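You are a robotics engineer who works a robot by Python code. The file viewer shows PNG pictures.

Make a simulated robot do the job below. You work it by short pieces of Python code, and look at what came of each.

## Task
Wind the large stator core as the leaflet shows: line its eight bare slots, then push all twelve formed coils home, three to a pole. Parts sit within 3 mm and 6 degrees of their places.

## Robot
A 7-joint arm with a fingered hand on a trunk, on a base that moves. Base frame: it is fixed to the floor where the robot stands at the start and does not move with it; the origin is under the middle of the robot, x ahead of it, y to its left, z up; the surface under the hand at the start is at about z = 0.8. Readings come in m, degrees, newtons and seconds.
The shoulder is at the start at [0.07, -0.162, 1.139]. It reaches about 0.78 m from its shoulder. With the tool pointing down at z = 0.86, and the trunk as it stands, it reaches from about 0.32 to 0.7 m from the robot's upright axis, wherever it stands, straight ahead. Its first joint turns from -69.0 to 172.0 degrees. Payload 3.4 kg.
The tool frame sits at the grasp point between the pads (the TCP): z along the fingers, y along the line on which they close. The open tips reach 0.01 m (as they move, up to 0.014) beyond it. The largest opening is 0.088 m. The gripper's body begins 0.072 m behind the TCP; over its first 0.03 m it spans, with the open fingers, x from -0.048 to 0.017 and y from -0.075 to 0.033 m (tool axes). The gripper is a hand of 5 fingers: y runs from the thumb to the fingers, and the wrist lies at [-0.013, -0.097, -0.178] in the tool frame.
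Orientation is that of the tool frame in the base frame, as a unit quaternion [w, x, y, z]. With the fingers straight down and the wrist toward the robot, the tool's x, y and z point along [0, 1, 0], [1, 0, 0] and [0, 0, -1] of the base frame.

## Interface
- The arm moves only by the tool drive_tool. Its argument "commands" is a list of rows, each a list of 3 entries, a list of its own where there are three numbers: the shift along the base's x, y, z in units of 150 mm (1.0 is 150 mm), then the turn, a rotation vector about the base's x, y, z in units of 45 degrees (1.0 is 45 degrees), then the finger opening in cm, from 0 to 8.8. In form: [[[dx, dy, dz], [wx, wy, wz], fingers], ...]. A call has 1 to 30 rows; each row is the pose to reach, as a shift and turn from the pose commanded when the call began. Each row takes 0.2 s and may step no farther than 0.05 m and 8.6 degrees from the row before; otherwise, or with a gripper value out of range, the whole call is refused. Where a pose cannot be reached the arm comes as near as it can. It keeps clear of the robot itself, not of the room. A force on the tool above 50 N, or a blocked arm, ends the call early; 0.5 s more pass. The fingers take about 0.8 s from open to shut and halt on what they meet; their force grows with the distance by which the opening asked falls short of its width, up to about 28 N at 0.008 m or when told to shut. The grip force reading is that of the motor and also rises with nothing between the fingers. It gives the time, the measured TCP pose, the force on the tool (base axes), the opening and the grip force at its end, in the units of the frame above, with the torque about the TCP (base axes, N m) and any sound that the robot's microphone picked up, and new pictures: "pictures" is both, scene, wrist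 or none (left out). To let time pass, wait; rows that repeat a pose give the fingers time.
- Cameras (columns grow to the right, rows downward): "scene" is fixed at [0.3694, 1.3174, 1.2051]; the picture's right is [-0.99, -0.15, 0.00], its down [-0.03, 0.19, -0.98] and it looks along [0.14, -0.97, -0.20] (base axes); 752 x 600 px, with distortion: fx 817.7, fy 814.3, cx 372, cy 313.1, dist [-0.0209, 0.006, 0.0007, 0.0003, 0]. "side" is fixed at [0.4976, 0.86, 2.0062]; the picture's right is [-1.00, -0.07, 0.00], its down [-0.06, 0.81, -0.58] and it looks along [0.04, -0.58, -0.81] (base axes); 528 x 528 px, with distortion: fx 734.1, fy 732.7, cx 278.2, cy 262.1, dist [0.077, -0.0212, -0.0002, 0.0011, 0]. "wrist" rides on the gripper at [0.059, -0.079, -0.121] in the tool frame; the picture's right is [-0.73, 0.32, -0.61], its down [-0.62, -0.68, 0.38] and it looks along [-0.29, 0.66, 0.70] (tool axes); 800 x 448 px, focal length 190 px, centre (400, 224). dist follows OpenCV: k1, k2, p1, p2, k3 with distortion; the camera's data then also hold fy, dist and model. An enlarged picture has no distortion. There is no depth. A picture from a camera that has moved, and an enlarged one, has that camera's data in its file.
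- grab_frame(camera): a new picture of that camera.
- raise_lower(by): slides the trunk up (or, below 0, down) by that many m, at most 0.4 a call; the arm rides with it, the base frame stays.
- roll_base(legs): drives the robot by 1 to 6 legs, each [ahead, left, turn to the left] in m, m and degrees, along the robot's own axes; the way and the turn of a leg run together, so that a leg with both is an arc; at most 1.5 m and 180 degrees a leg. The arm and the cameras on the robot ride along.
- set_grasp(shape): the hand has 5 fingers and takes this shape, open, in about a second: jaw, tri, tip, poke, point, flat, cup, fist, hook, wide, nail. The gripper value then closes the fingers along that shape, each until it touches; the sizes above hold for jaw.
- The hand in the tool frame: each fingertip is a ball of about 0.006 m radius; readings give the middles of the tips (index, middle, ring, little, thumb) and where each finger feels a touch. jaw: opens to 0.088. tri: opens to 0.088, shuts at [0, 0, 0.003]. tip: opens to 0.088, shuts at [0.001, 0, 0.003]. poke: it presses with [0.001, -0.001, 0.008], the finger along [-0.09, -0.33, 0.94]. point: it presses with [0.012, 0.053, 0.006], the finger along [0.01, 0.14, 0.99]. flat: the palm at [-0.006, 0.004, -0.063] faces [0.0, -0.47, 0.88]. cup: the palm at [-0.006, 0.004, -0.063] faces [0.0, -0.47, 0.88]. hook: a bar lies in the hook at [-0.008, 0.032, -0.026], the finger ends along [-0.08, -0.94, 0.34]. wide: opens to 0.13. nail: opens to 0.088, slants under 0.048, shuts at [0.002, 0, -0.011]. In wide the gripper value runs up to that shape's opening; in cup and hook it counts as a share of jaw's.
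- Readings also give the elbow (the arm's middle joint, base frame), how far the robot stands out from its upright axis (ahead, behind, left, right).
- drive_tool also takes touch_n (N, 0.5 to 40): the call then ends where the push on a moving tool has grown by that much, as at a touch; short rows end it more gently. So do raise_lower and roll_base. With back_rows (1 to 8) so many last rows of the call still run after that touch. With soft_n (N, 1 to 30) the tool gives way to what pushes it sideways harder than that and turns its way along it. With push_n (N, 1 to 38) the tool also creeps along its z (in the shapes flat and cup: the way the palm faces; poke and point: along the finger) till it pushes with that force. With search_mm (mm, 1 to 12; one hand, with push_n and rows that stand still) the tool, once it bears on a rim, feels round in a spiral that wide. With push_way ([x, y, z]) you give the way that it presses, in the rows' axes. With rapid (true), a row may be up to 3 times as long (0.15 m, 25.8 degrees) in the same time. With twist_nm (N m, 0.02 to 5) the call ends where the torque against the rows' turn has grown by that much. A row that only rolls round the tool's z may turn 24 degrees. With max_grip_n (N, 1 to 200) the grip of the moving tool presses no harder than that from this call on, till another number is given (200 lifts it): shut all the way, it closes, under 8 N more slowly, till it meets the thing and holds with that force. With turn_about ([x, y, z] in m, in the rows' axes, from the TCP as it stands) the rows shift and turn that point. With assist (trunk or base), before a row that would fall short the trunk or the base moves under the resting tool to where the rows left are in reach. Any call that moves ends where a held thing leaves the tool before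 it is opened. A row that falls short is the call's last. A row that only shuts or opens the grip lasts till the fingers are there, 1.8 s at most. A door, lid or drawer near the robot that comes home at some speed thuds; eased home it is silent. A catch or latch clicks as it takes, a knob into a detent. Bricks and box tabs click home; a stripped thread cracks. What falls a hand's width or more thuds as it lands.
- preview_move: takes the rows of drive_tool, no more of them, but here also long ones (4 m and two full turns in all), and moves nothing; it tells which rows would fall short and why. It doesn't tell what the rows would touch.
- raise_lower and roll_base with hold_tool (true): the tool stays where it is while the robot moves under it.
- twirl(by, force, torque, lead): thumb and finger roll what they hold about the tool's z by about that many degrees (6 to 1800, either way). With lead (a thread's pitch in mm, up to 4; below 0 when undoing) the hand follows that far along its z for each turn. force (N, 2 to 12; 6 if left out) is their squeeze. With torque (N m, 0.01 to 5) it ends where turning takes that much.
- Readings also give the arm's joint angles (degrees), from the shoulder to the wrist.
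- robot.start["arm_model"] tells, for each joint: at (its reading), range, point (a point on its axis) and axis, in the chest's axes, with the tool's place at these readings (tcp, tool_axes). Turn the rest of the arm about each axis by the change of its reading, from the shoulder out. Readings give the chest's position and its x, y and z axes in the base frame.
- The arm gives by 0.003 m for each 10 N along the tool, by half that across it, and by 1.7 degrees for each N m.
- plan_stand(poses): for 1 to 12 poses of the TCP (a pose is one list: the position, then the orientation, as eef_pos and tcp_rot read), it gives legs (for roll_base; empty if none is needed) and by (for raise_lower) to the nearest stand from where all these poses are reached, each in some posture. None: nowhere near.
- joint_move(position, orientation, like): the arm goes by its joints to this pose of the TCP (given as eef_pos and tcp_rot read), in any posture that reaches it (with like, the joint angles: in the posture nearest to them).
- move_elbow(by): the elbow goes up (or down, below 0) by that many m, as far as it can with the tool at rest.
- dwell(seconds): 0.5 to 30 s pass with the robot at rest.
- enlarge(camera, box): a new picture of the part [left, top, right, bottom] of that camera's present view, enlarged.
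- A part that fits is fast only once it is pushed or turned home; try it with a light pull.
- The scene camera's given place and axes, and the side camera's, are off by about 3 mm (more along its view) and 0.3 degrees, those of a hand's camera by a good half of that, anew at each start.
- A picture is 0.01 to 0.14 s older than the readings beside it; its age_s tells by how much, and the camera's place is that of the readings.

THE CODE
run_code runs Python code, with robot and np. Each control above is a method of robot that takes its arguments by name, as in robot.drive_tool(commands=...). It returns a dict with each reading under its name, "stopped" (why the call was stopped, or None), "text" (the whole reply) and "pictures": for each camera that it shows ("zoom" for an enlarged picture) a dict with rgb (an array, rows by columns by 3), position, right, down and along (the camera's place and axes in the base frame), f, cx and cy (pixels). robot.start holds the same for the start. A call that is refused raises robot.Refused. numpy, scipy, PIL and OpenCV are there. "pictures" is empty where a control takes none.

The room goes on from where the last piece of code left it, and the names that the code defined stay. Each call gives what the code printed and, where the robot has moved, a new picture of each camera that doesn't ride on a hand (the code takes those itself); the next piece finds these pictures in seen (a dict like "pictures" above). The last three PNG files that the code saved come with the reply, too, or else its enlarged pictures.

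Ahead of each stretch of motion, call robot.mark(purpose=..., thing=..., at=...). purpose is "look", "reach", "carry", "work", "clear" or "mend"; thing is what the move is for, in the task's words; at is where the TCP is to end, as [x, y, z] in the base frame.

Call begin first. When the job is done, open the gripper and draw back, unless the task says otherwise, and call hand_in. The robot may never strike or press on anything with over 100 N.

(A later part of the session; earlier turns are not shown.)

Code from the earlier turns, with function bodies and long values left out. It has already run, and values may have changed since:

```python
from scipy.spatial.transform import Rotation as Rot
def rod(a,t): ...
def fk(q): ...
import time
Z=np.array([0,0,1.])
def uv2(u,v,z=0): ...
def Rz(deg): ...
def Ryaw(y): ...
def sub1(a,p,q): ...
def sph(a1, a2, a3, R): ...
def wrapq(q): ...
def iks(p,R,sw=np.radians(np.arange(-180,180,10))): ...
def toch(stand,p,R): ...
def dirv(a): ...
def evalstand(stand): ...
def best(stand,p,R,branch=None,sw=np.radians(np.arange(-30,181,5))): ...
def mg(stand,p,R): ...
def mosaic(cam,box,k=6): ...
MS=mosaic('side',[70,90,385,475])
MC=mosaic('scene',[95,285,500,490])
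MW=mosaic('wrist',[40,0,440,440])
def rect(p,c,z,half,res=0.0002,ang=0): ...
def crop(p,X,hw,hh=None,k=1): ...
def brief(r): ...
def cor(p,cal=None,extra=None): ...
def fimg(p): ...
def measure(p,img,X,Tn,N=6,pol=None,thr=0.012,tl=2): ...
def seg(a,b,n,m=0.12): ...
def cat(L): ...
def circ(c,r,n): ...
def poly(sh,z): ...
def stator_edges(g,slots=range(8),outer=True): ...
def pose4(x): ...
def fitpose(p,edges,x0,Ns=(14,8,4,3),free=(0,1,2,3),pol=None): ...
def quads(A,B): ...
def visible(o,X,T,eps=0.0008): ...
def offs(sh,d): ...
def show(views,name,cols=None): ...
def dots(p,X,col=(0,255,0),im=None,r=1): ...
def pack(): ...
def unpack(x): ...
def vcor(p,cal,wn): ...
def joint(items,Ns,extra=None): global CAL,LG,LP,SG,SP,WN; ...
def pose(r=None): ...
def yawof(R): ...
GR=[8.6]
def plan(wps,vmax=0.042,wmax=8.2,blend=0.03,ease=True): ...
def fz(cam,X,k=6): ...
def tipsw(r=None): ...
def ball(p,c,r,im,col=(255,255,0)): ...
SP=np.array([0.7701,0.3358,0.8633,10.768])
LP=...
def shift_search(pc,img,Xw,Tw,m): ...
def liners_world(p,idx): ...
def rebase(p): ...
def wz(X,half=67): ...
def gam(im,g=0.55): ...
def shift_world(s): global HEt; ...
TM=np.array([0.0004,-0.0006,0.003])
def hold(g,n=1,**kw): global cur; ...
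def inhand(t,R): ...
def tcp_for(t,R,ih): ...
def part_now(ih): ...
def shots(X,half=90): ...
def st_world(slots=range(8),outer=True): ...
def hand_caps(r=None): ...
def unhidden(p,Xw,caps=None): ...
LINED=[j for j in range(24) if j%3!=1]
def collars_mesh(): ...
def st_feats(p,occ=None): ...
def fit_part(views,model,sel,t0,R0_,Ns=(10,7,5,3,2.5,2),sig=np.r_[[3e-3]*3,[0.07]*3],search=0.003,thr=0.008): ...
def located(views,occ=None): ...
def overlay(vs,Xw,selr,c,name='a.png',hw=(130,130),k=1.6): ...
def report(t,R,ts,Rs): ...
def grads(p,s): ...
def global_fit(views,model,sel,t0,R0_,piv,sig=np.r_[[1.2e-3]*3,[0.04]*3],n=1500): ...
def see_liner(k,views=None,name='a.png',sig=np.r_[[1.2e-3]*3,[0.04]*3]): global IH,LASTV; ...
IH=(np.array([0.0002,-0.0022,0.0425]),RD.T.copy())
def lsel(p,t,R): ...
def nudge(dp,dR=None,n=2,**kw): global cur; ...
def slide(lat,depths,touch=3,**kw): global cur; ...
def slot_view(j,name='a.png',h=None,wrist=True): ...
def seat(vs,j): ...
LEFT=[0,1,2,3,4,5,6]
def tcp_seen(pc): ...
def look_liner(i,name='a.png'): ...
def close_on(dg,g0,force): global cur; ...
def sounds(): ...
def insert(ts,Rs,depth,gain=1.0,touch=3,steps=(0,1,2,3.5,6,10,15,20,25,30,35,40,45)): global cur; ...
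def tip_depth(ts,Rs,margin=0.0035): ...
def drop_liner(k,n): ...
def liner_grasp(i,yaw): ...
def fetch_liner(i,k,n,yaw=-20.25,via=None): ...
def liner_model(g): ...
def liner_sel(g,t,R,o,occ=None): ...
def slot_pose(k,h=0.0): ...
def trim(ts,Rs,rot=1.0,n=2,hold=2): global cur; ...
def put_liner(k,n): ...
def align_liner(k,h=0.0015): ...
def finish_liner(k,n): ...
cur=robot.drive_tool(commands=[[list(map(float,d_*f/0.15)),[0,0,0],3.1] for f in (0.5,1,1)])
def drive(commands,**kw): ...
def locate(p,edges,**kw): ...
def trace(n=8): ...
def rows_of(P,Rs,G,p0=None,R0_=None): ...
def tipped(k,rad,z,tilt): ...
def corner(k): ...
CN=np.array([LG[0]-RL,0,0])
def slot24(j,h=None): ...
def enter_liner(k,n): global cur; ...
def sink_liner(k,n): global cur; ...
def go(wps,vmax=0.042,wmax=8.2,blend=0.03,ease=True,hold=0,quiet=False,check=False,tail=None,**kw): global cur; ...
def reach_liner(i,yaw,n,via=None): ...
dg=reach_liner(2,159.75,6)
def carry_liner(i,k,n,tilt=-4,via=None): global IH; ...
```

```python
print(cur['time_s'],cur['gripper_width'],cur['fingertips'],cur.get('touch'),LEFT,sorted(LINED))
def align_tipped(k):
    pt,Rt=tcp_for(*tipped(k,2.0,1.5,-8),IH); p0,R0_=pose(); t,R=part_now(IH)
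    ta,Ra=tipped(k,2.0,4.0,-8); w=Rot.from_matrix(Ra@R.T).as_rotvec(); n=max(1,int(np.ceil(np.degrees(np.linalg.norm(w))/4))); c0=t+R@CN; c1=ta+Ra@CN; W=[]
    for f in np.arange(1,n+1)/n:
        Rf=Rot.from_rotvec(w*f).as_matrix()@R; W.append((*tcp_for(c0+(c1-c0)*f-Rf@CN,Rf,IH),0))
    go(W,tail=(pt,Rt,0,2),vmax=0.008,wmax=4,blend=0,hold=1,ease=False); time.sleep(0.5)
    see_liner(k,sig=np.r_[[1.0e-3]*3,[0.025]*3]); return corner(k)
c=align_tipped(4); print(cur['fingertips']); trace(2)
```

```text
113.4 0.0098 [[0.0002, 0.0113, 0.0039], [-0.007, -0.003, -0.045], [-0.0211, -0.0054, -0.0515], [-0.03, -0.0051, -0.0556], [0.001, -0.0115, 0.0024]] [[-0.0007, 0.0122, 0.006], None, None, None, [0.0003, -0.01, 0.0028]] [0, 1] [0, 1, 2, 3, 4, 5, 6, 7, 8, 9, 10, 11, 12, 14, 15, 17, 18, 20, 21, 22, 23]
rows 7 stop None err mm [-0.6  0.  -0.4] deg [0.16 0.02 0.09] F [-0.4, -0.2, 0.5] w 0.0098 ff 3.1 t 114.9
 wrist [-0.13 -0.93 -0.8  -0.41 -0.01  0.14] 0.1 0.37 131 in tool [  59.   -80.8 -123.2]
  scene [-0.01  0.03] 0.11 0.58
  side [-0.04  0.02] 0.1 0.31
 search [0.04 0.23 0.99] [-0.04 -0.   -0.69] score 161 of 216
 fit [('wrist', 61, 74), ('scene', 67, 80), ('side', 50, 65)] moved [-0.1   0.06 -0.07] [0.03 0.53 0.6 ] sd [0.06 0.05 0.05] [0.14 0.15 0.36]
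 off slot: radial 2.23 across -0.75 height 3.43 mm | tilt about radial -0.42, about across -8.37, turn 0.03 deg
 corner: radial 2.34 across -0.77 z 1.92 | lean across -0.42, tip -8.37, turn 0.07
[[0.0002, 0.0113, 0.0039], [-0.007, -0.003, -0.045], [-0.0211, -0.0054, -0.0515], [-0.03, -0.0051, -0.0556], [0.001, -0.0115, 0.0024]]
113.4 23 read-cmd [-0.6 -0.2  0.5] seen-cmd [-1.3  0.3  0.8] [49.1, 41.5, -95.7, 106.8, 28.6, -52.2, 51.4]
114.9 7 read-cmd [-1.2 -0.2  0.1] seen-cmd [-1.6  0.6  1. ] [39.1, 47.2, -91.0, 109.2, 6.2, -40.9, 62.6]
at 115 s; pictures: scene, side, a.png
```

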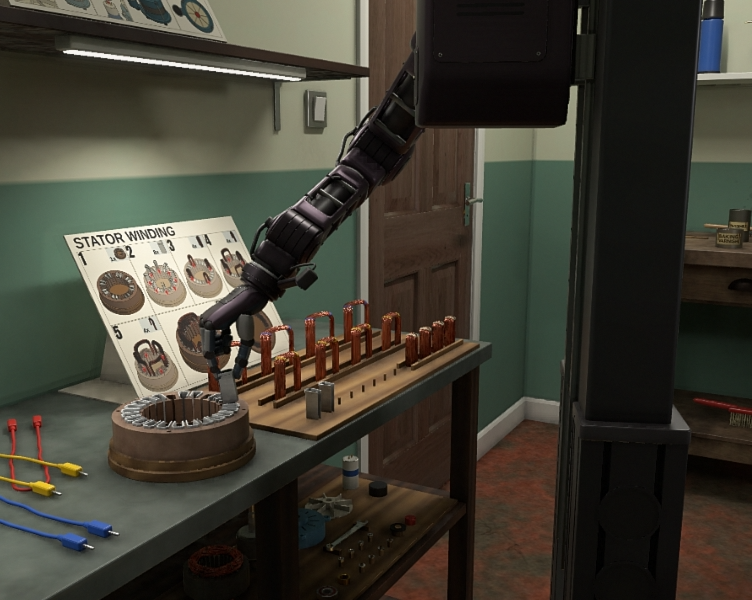

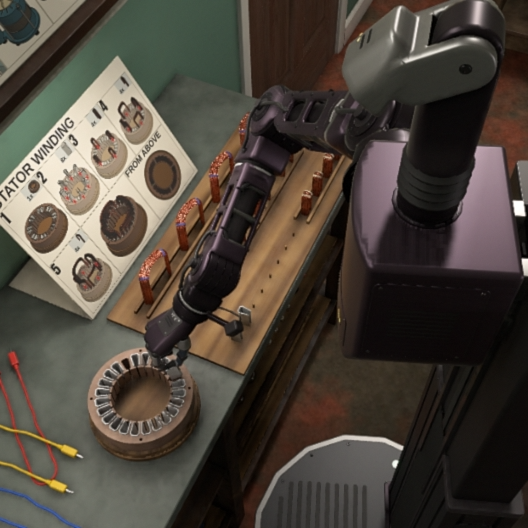

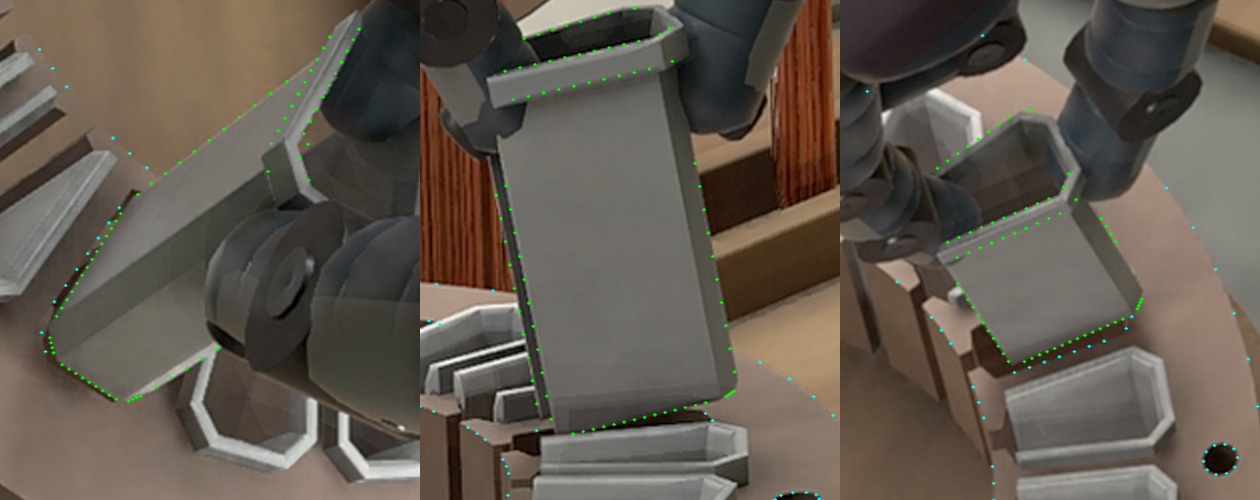

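```python
def enter_and_sink(k,n):
    c=enter_liner(k,n)
    if c[2]<-4 and abs(c[0])<1.5 and abs(c[1])<1.5: return sink_liner(k,n)
    print('NOT IN')
enter_and_sink(4,6)
```

```text
enter [ 0.1 -1.1  2.5] [-0.2, 0.7, -0.4] None 0.0108 117.2
 wrist [-1.4  -0.4   0.06 -0.42  0.36  0.12] 0.1 0.36 137 in tool [  59.3  -81.  -121.7]
  scene [0.02 0.07] 0.13 0.63
  side [-0.02  0.03] 0.11 0.37
 search [ 0.3   0.67 -1.58] [ 0.27  1.46 -0.66] score 116 of 162
 fit [('wrist', 30, 44), ('scene', 55, 60), ('side', 44, 57)] moved [ 0.03 -0.11 -0.05] [-0.09 -0.03 -0.6 ] sd [0.11 0.1  0.06] [0.18 0.21 0.4 ]
 off slot: radial 0.41 across 0.24 height -4.80 mm | tilt about radial -0.52, about across -2.77, turn -1.20 deg
 corner: radial 0.42 across 0.45 z -5.31 | lean across -0.55, tip -2.77, turn -1.19
sink [ 0.2  1.3 -0.8] 26.6 [-1.3, -0.5, -0.1] None 0.0115 118.6
w 0.0334 ff 0.1 F [-1.3, -0.1, 1.6] None t 120.1
 wrist [-0.44 -0.61 -0.38 -0.82 -0.47 -0.62] 0.3 0.35 125 in tool [  58.9  -80.9 -122.6]
  scene [0.02 0.05] 0.11 0.62
  side [-0.02 -0.01] 0.17 0.35
 search [-0.39  0.72  0.12] [-0.09 -0.08  0.02] score 71 of 79
 fit [('wrist', 23, 27), ('scene', 23, 27), ('side', 24, 27)] moved [-0.    0.14  0.22] [-0.   -0.03 -0.02] sd [0.15 0.15 0.07] [0.16 0.16 0.16]
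slot 13 top off (radial,across,up) mm [-0.12 -0.95  0.34]
at 120 s; pictures: scene, side, a.png, b.png
```

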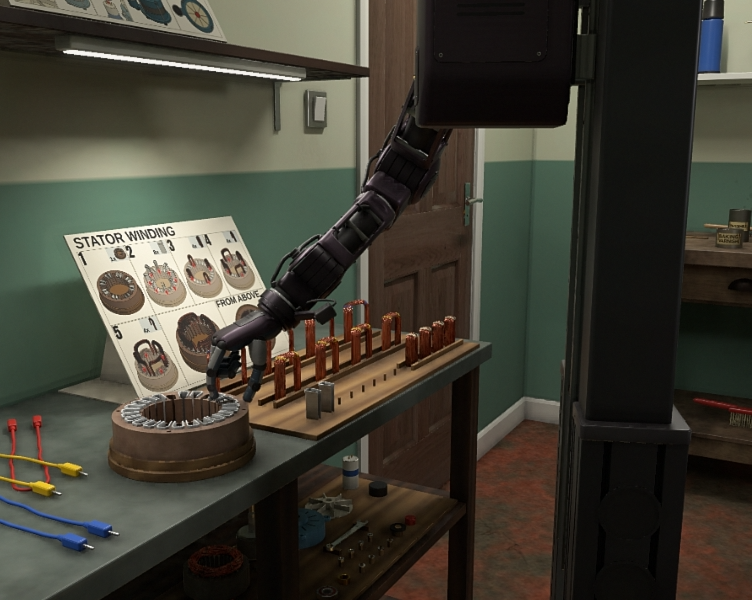

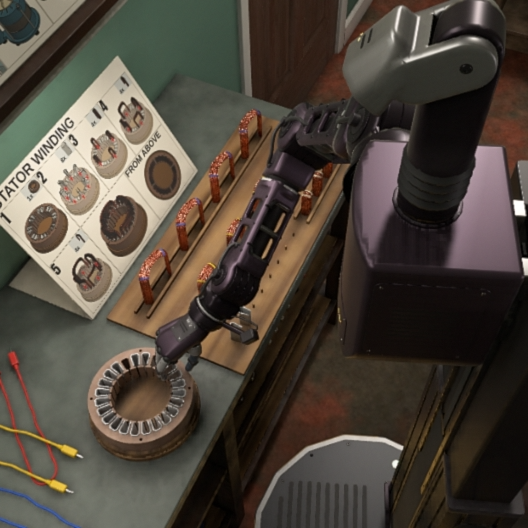

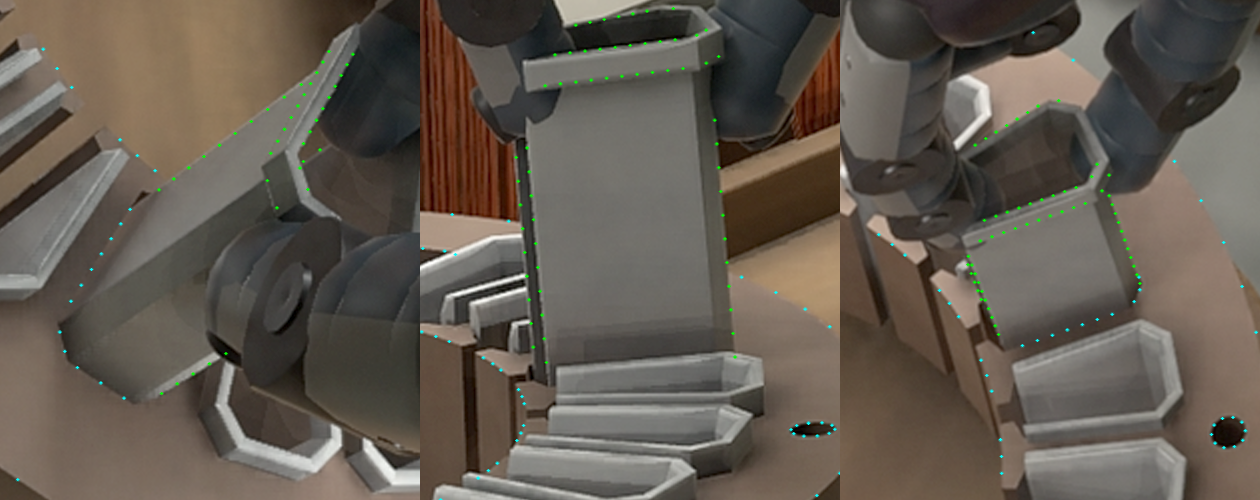

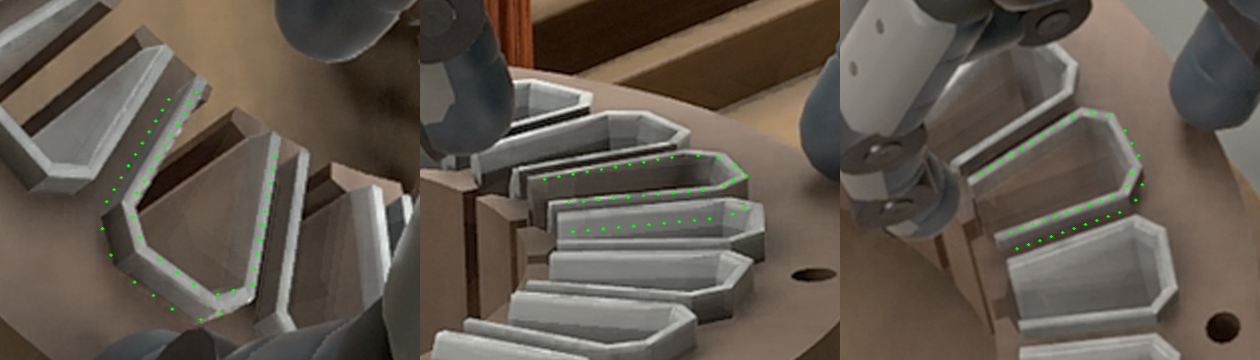

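```python
def fetch_liner(i,k,n,yaw,tilt):
    dg=reach_liner(i,yaw,n)
    if np.linalg.norm(dg)>0.0045: print('CHECK reach'); return
    close_on(dg,2.7,2.8)
    if not 0.009<cur['gripper_width']<0.025: print('CHECK grip'); return
    c=carry_liner(i,k,n,tilt=tilt); print(cur['joint angles'],cur['elbow']); return c
c=fetch_liner(1,5,7,159.75,6)
```

```text
rows 22 stop None err mm [-0.1  0.2 -1.2] deg [ 0.44  0.17 -0.27] F [-0.7, -0.8, 0.3] w 0.0352 ff 0.1 t 124.7
 wrist [ 0.28 -2.44 -0.14 -0.25 -0.15  0.32] 0.42 0.89 seen-read [-2.1 -0.7  1.2]
to go (tool axes) [-1.17 -1.88  0.01]
grip w 0.0214 ff 2.7 F [-0.1, -1.2, 0.2] [[0.0001, 0.0152, 0.003], [0.0008, -0.0149, 0.0022]] [[-0.0008, 0.0121, 0.0034], None, None, None, [0.0003, -0.0092, 0.0004]]
rows 18 stop None err mm [-0.2 -0.  -0.5] deg [-0.18  0.08  0.06] F [0.4, 0.1, 0.1] w 0.0213 ff 3.0 t 130.3
 wrist [-0.16 -0.13  0.23 -0.49  0.24  0.14] 0.11 0.39 140 in tool [  58.2  -80.7 -122.2]
  scene [0.02 0.08] 0.11 0.72
  side [0.02 0.08] 0.09 0.53
 search [0.33 0.73 0.64] [-0.36  0.1  -0.59] score 159 of 210
 fit [('wrist', 66, 79), ('scene', 63, 75), ('side', 45, 56)] moved [-0.09 -0.08  0.05] [ 0.02  0.01 -0.39] sd [0.05 0.07 0.07] [0.23 0.1  0.28]
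 off slot: radial 1.64 across -0.19 height 7.16 mm | tilt about radial -0.16, about across -8.54, turn -0.92 deg
 corner: radial 1.76 across -0.02 z 5.62 | lean across -0.23, tip -8.54, turn -0.92
[73.4, 38.5, -126.9, 88.7, -65.6, 13.3, 125.8] [0.6489, 0.0456, 1.2867]
at 130 s; pictures: scene, side, a.png
```

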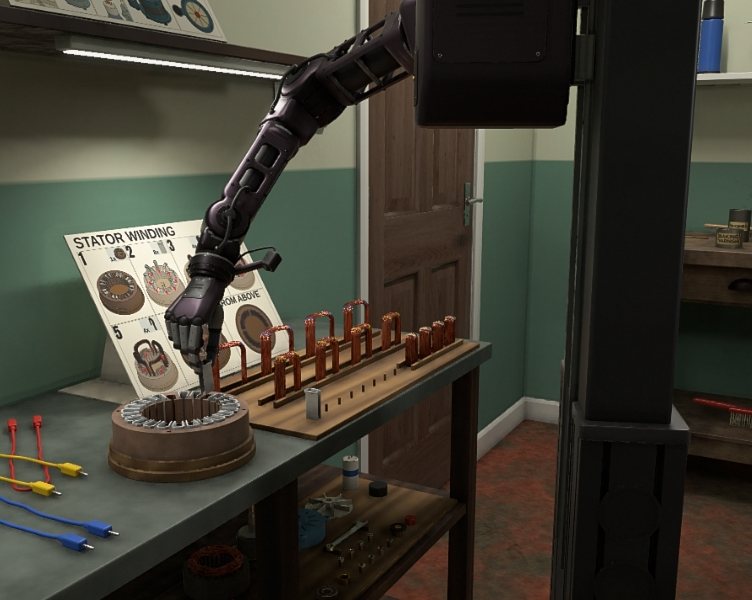

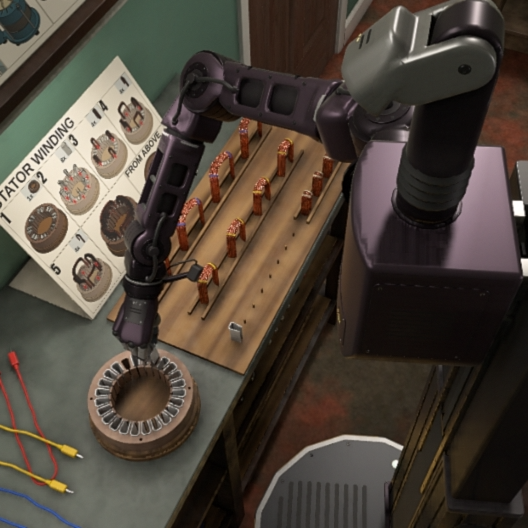

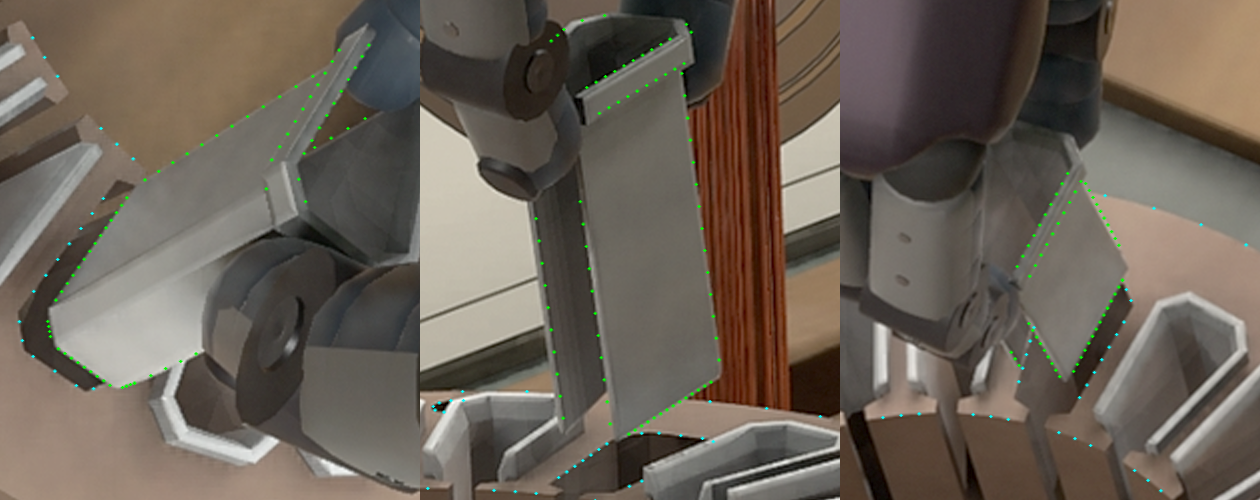

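```python
def finish_liner(k,n):
    c=align_tipped(k)
    if abs(c[0]-2)<1.6 and abs(c[1])<1.3 and abs(c[4]+8)<2.5 and abs(c[5])<3 and c[2]>0.2: return enter_and_sink(k,n)
    print('CHECK')
finish_liner(5,7); print(cur['joint angles'])
```

```text
rows 4 stop None err mm [ 2.8 -0.9  0.1] deg [ 0.04 -0.07  0.23] F [-0.4, -0.3, -1.0] w 0.0213 ff 2.6 t 131.2
 wrist [-0.81 -1.61 -0.56 -0.31 -0.25 -1.28] 0.1 0.38 137 in tool [  59.9  -80.4 -122.9]
  scene [0.02 0.09] 0.1 0.76
  side [0.04 0.07] 0.11 0.53
 search [-1.49  0.73  0.56] [-0.07  0.06  0.16] score 160 of 209
 fit [('wrist', 68, 80), ('scene', 55, 77), ('side', 53, 58)] moved [ 0.05  0.   -0.03] [0.03 0.06 0.47] sd [0.05 0.07 0.07] [0.2  0.1  0.27]
 off slot: radial 1.78 across 1.39 height 3.54 mm | tilt about radial 0.01, about across -8.01, turn 0.86 deg
 corner: radial 1.88 across 1.24 z 2.10 | lean across 0.07, tip -8.01, turn 0.87
enter [-0.8 -0.7 -0.2] [-0.3, -0.1, 0.1] None 0.0207 133.3
 wrist [-0.31 -1.67  0.04 -1.25 -0.    0.21] 0.16 0.37 140 in tool [  59.4  -79.8 -122.8]
  scene [0.01 0.08] 0.12 0.73
  side [0.05 0.07] 0.1 0.49
 search [0.62 0.26 0.4 ] [-0.33  0.21 -0.37] score 91 of 147
 fit [('wrist', 34, 44), ('scene', 47, 55), ('side', 36, 44)] moved [-0.05 -0.17  0.06] [-0.27  0.09 -0.06] sd [0.11 0.14 0.08] [0.31 0.2  0.35]
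 off slot: radial 0.32 across -0.23 height -5.44 mm | tilt about radial -0.23, about across -1.97, turn -0.59 deg
 corner: radial 0.33 across -0.12 z -5.80 | lean across -0.24, tip -1.97, turn -0.58
sink [-0.2  0.3  0.8] 25.3 [-0.3, 0.0, 0.3] None 0.0207 134.5
w 0.0315 ff 0.0 F [-0.3, -0.8, -0.7] None t 135.9
 wrist [-0.37 -1.53 -0.52 -0.75  0.55  1.56] 0.22 0.28 126 in tool [  59.5  -80.3 -123.1]
  scene [ 0.03 -0.  ] 0.11 0.7
  side [0.   0.06] 0.09 0.48
 search [-0.79  0.22 -0.34] [-0.01 -0.1   0.12] score 39 of 57
 fit [('wrist', 18, 23), ('scene', 15, 21), ('side', 12, 19)] moved [-0.14  0.16  0.42] [-0.02 -0.07 -0.01] sd [0.15 0.19 0.09] [0.16 0.16 0.17]
slot 16 top off (radial,across,up) mm [-0.19 -1.04  0.08]
[51.1, 42.9, -99.6, 78.2, -52.5, 23.4, 94.7]
at 136 s; pictures: scene, side, a.png, b.png
```

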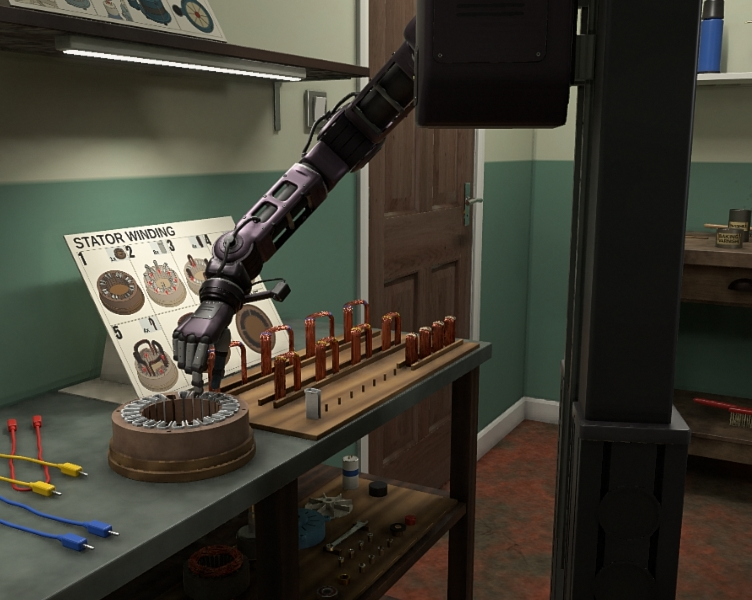

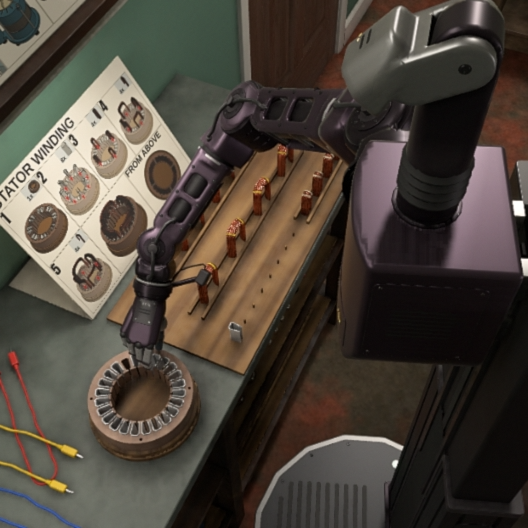

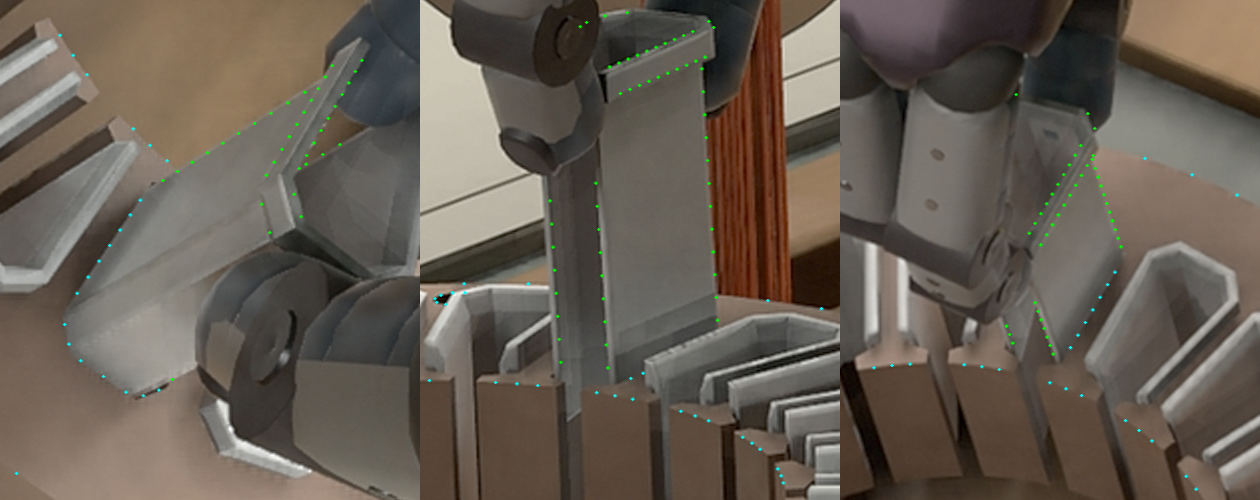

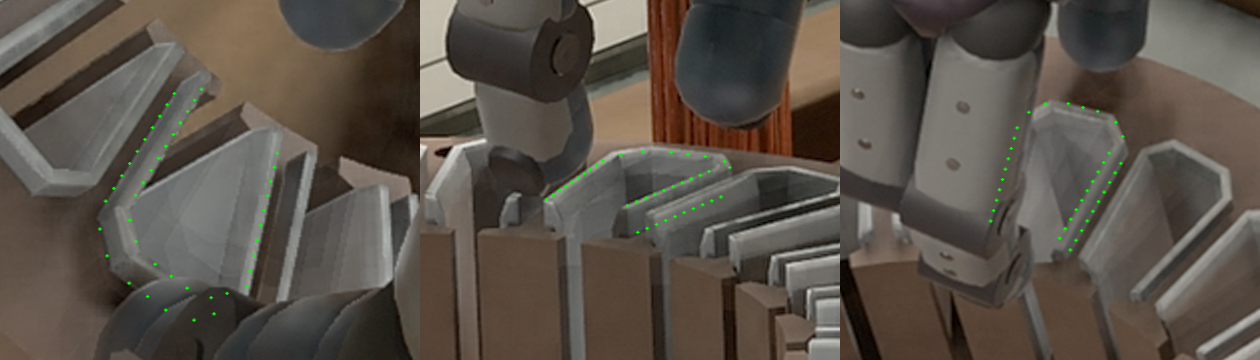

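```python
c=fetch_liner(0,6,8,159.75,6)
```

```text
rows 17 stop None err mm [-1.3 -0.2 -1.2] deg [-0.09 -0.07  0.05] F [-0.2, -0.3, 0.9] w 0.0326 ff 0.1 t 139.5
 wrist [-0.19 -2.17  0.33  0.16 -0.3   0.74] 0.35 0.8 seen-read [-2.  -0.7  0.5]
to go (tool axes) [-2.01 -2.76 -0.71]
grip w 0.018 ff 2.6 F [-0.1, -1.2, 0.6] [[-0.0006, 0.0149, 0.003], [-0.0006, -0.0164, 0.0016]] [[0.0001, 0.0121, 0.0036], None, None, None, [0.0006, -0.0106, 0.0013]]
rows 13 stop None err mm [2.8 0.6 0.4] deg [ 0.33 -0.02  0.15] F [0.3, 0.7, 0.2] w 0.0179 ff 2.5 t 143.8
 wrist [-0.66 -2.97  0.55 -0.9   0.07 -0.52] 0.06 0.42 137 in tool [  60.3  -78.7 -122.8]
  scene [0.04 0.09] 0.13 0.77
  side [-0.02  0.03] 0.08 0.39
 search [-2.77  1.18  0.37] [ 1.63  0.52 -0.9 ] score 109 of 148
 fit [('wrist', 78, 84), ('scene', 43, 60), ('side', 1, 1)] moved [-0.05  0.01 -0.1 ] [-0.11  0.01  0.4 ] sd [0.04 0.07 0.07] [0.16 0.12 0.26]
 off slot: radial -0.94 across 1.33 height 7.42 mm | tilt about radial 0.57, about across -6.16, turn -0.39 deg
 corner: radial -0.88 across 1.40 z 6.31 | lean across 0.55, tip -6.16, turn -0.42
[62.0, 23.4, -99.9, 51.2, -59.0, 64.5, 69.6] [0.668, 0.1245, 1.2342]
at 144 s; pictures: scene, side, a.png
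```

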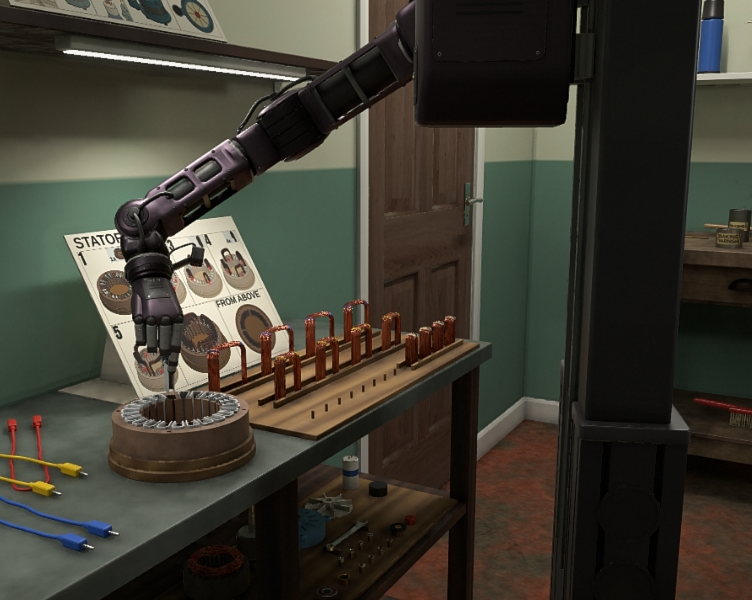

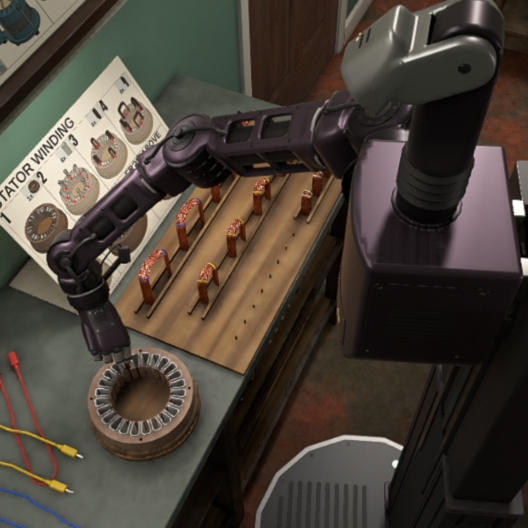

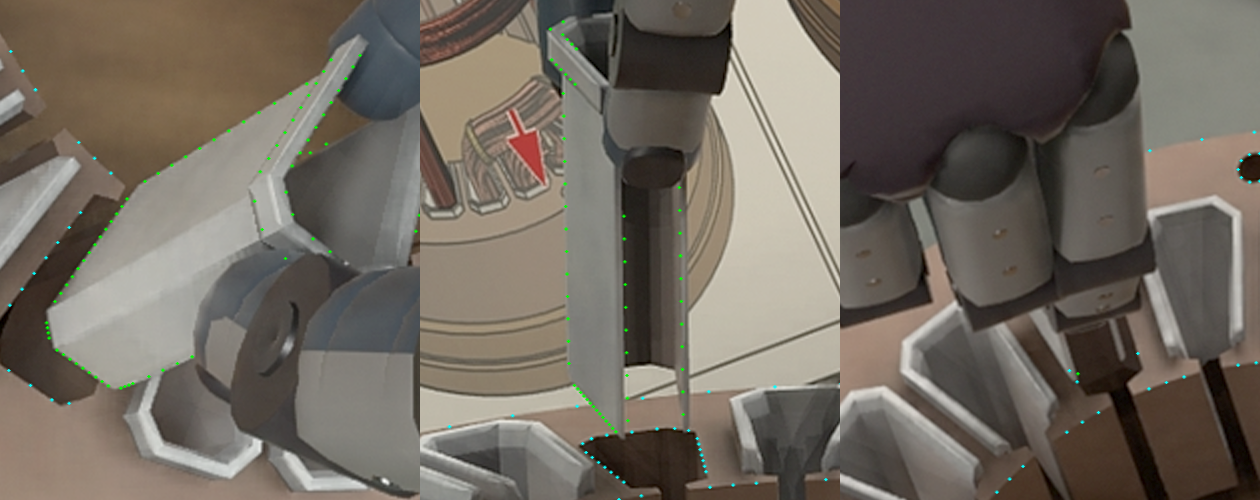

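```python
finish_liner(6,8); print(cur['joint angles'])
```

```text
rows 4 stop None err mm [-2.6  1.4 -0.6] deg [-0.    0.32  0.13] F [1.2, 0.5, 0.3] w 0.0179 ff 2.8 t 144.7
 wrist [-0.2  -2.2  -0.36 -0.8  -0.19 -0.02] 0.09 0.42 118 in tool [  59.7  -79.7 -123.4]
  scene [0.02 0.11] 0.13 0.77
  side [0.   0.04] 0.07 0.44
 search [ 0.97 -0.36  0.66] [ 0.02 -0.31 -0.5 ] score 109 of 145
 fit [('wrist', 77, 81), ('scene', 51, 63), ('side', 0, 0)] moved [ 0.   -0.11  0.01] [-0.16  0.12  0.5 ] sd [0.05 0.07 0.06] [0.15 0.12 0.27]
 off slot: radial 0.24 across -0.88 height 3.01 mm | tilt about radial -0.18, about across -8.04, turn 0.15 deg
 corner: radial 0.34 across -0.91 z 1.56 | lean across -0.17, tip -8.04, turn 0.16
CHECK
[62.2, 22.7, -101.1, 51.3, -60.4, 63.9, 70.9]
at 145 s; pictures: scene, side, a.png
```

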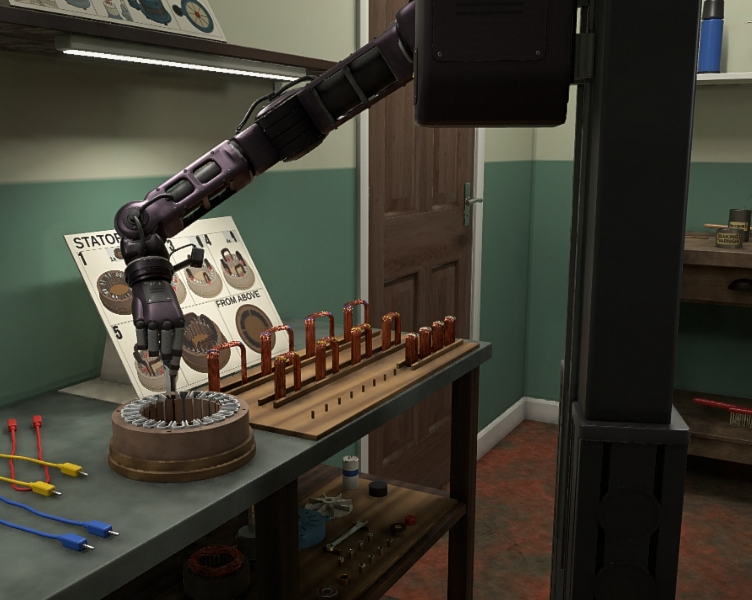

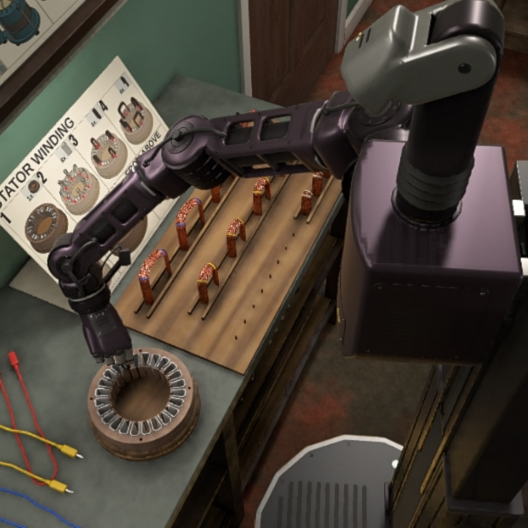

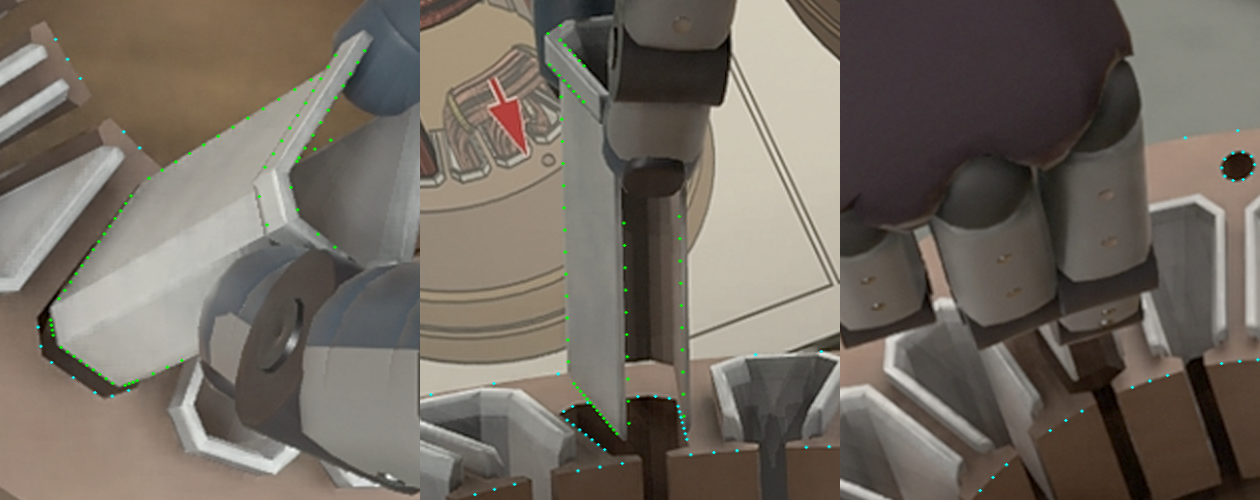

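```python
enter_and_sink(6,8); print(cur['joint angles']); trace(5)
```

```text
enter [-0.4 -0.8  0.4] [-0.2, -0.2, -0.5] None 0.018 146.7
 wrist [ 0.18 -1.49 -0.2  -0.03 -0.36 -0.4 ] 0.14 0.37 123 in tool [  59.   -80.  -123.2]
  scene [0.02 0.12] 0.13 0.77
  side [-0.01  0.04] 0.08 0.46
 search [ 0.82  0.41 -0.04] [0.39 0.52 0.4 ] score 63 of 89
 fit [('wrist', 34, 42), ('scene', 39, 43), ('side', 3, 3)] moved [-0.15  0.49  0.12] [0.58 0.2  0.8 ] sd [0.13 0.33 0.08] [0.44 0.21 0.32]
 off slot: radial -0.46 across -0.16 height -5.20 mm | tilt about radial -0.48, about across -0.69, turn 0.88 deg
 corner: radial -0.46 across -0.31 z -5.32 | lean across -0.47, tip -0.69, turn 0.88
sink [ 0.9  1.  -0.1] 26.7 [0.7, -0.1, 0.7] None 0.0179 148.2
w 0.029 ff 0.1 F [-0.5, -0.2, 0.0] None t 149.8
 wrist [-0.72 -2.1  -0.51 -0.5   0.22  0.65] 0.19 0.35 130 in tool [  60.1  -80.  -123.1]
  scene [0.03 0.  ] 0.11 0.78
  side [-0.02  0.04] 0.1 0.44
 search [0.09 0.13 0.22] [-0.03  0.    0.01] score 26 of 27
 fit [('wrist', 26, 27), ('scene', 5, 5), ('side', 0, 0)] moved [0.05 0.01 0.12] [-0.02  0.01  0.01] sd [0.15 0.18 0.11] [0.17 0.17 0.17]
slot 19 top off (radial,across,up) mm [-0.05  0.21  0.33]
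[55.5, 8.5, -94.6, 13.9, -52.8, 77.8, 48.5]
143.8 13 read-cmd [ 1.6 -1.   0.3] seen-cmd [-1.5 -0.3  0.6] [62.0, 23.4, -99.9, 51.2, -59.0, 64.5, 69.6]
144.7 4 read-cmd [-1.   0.4 -0.4] seen-cmd [-3.1  0.6  0.6] [62.2, 22.7, -101.1, 51.3, -60.4, 63.9, 70.9]
146.7 8 read-cmd [-1.3 -0.4  0.1] seen-cmd [-2.5 -0.1  1. ] [58.8, 18.1, -96.7, 35.8, -54.6, 72.3, 59.7]
148.2 5 read-cmd [-0.4  0.6 -0. ] seen-cmd None [55.4, 8.5, -94.6, 13.9, -52.8, 77.8, 48.4]
149.8 1 read-cmd [-0.   0.3 -0. ] seen-cmd [-2.2 -0.1  0.8] [55.5, 8.5, -94.6, 13.9, -52.8, 77.8, 48.5]
at 150 s; pictures: scene, side, a.png, b.png
```

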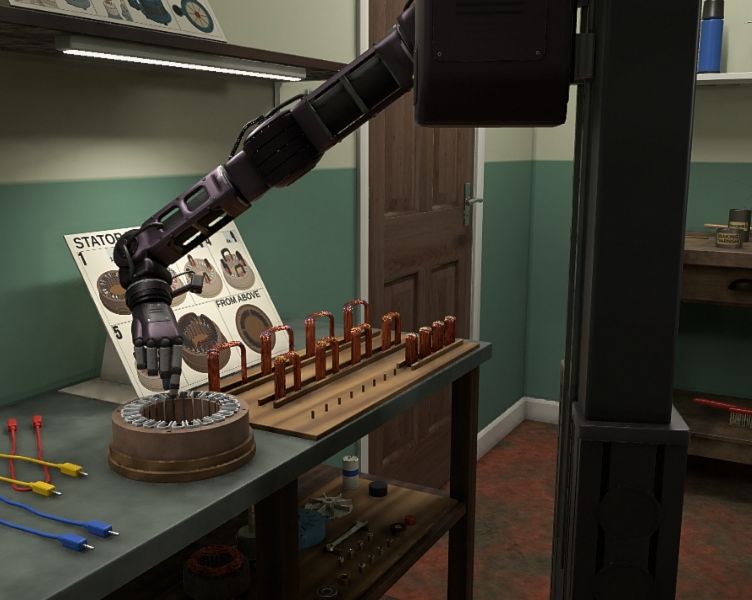

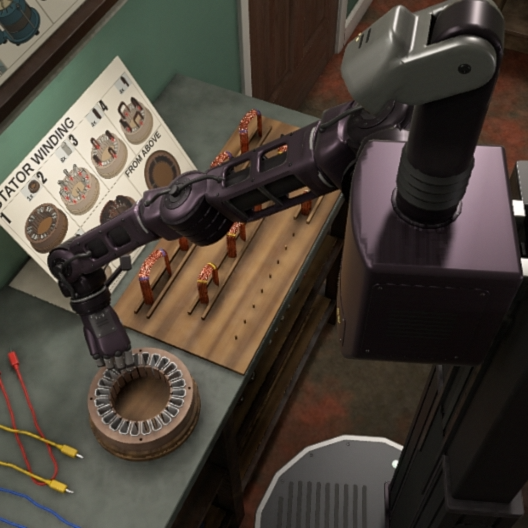

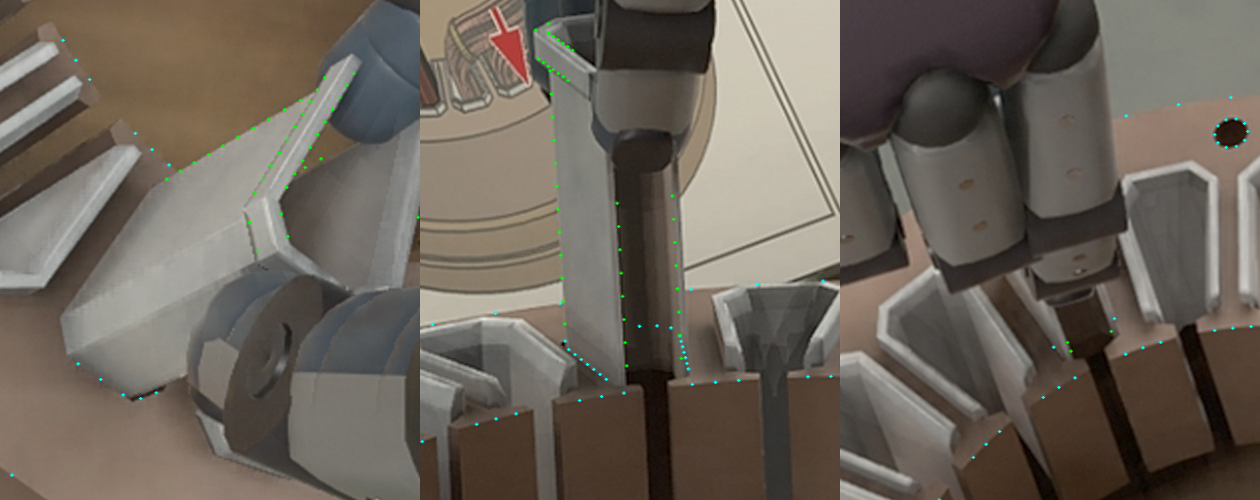

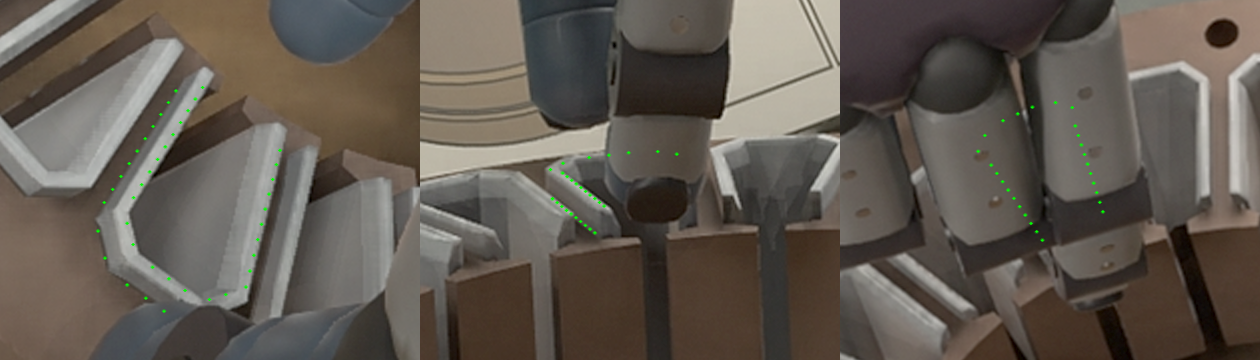

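```python
MW['caps']=([],(np.zeros(3),0))
LPsave=LP.copy(); E=liners_world(MW,range(8)); e,md,fr=locate(MW,E,Ns=(5,3,2)); print(e*1e3,md,fr); M1=cor(MW,extra=e); MCc=cor(MC); MSc=cor(MS)
ZB=LP[0,2]; print(ZB,SP)
a=crop(MCc,uv2(0.524,0.045,ZB+0.028),110,130,3); b=crop(MSc,uv2(0.524,0.045,ZB+0.028),100,130,3)
show([gam(a['rgb'],0.7),gam(b['rgb'],0.7)],'a.png')
a=crop(M1,uv2(0.524,0.02,ZB+0.03),200,200,1.6); b=crop(M1,uv2(0.62,0.186,ZB+0.035),200,200,1.6)
show([gam(a['rgb'],0.7),gam(b['rgb'],0.7)],'b.png')
a=crop(M1,uv2(0.72,0.19,ZB+0.04),230,230,1.4); b=crop(MSc,uv2(0.72,0.337,ZB+0.04),230,230,1.4)
show([gam(a['rgb'],0.7),gam(b['rgb'],0.7)],'c.png')
```

```text
[ 0.395  -0.0652  0.0832 -0.6353 -1.0317  2.204 ] 0.26 0.77
0.8102 [ 0.7708  0.3343  0.8629 10.768 ]
at 150 s; pictures: a.png, b.png, c.png
```

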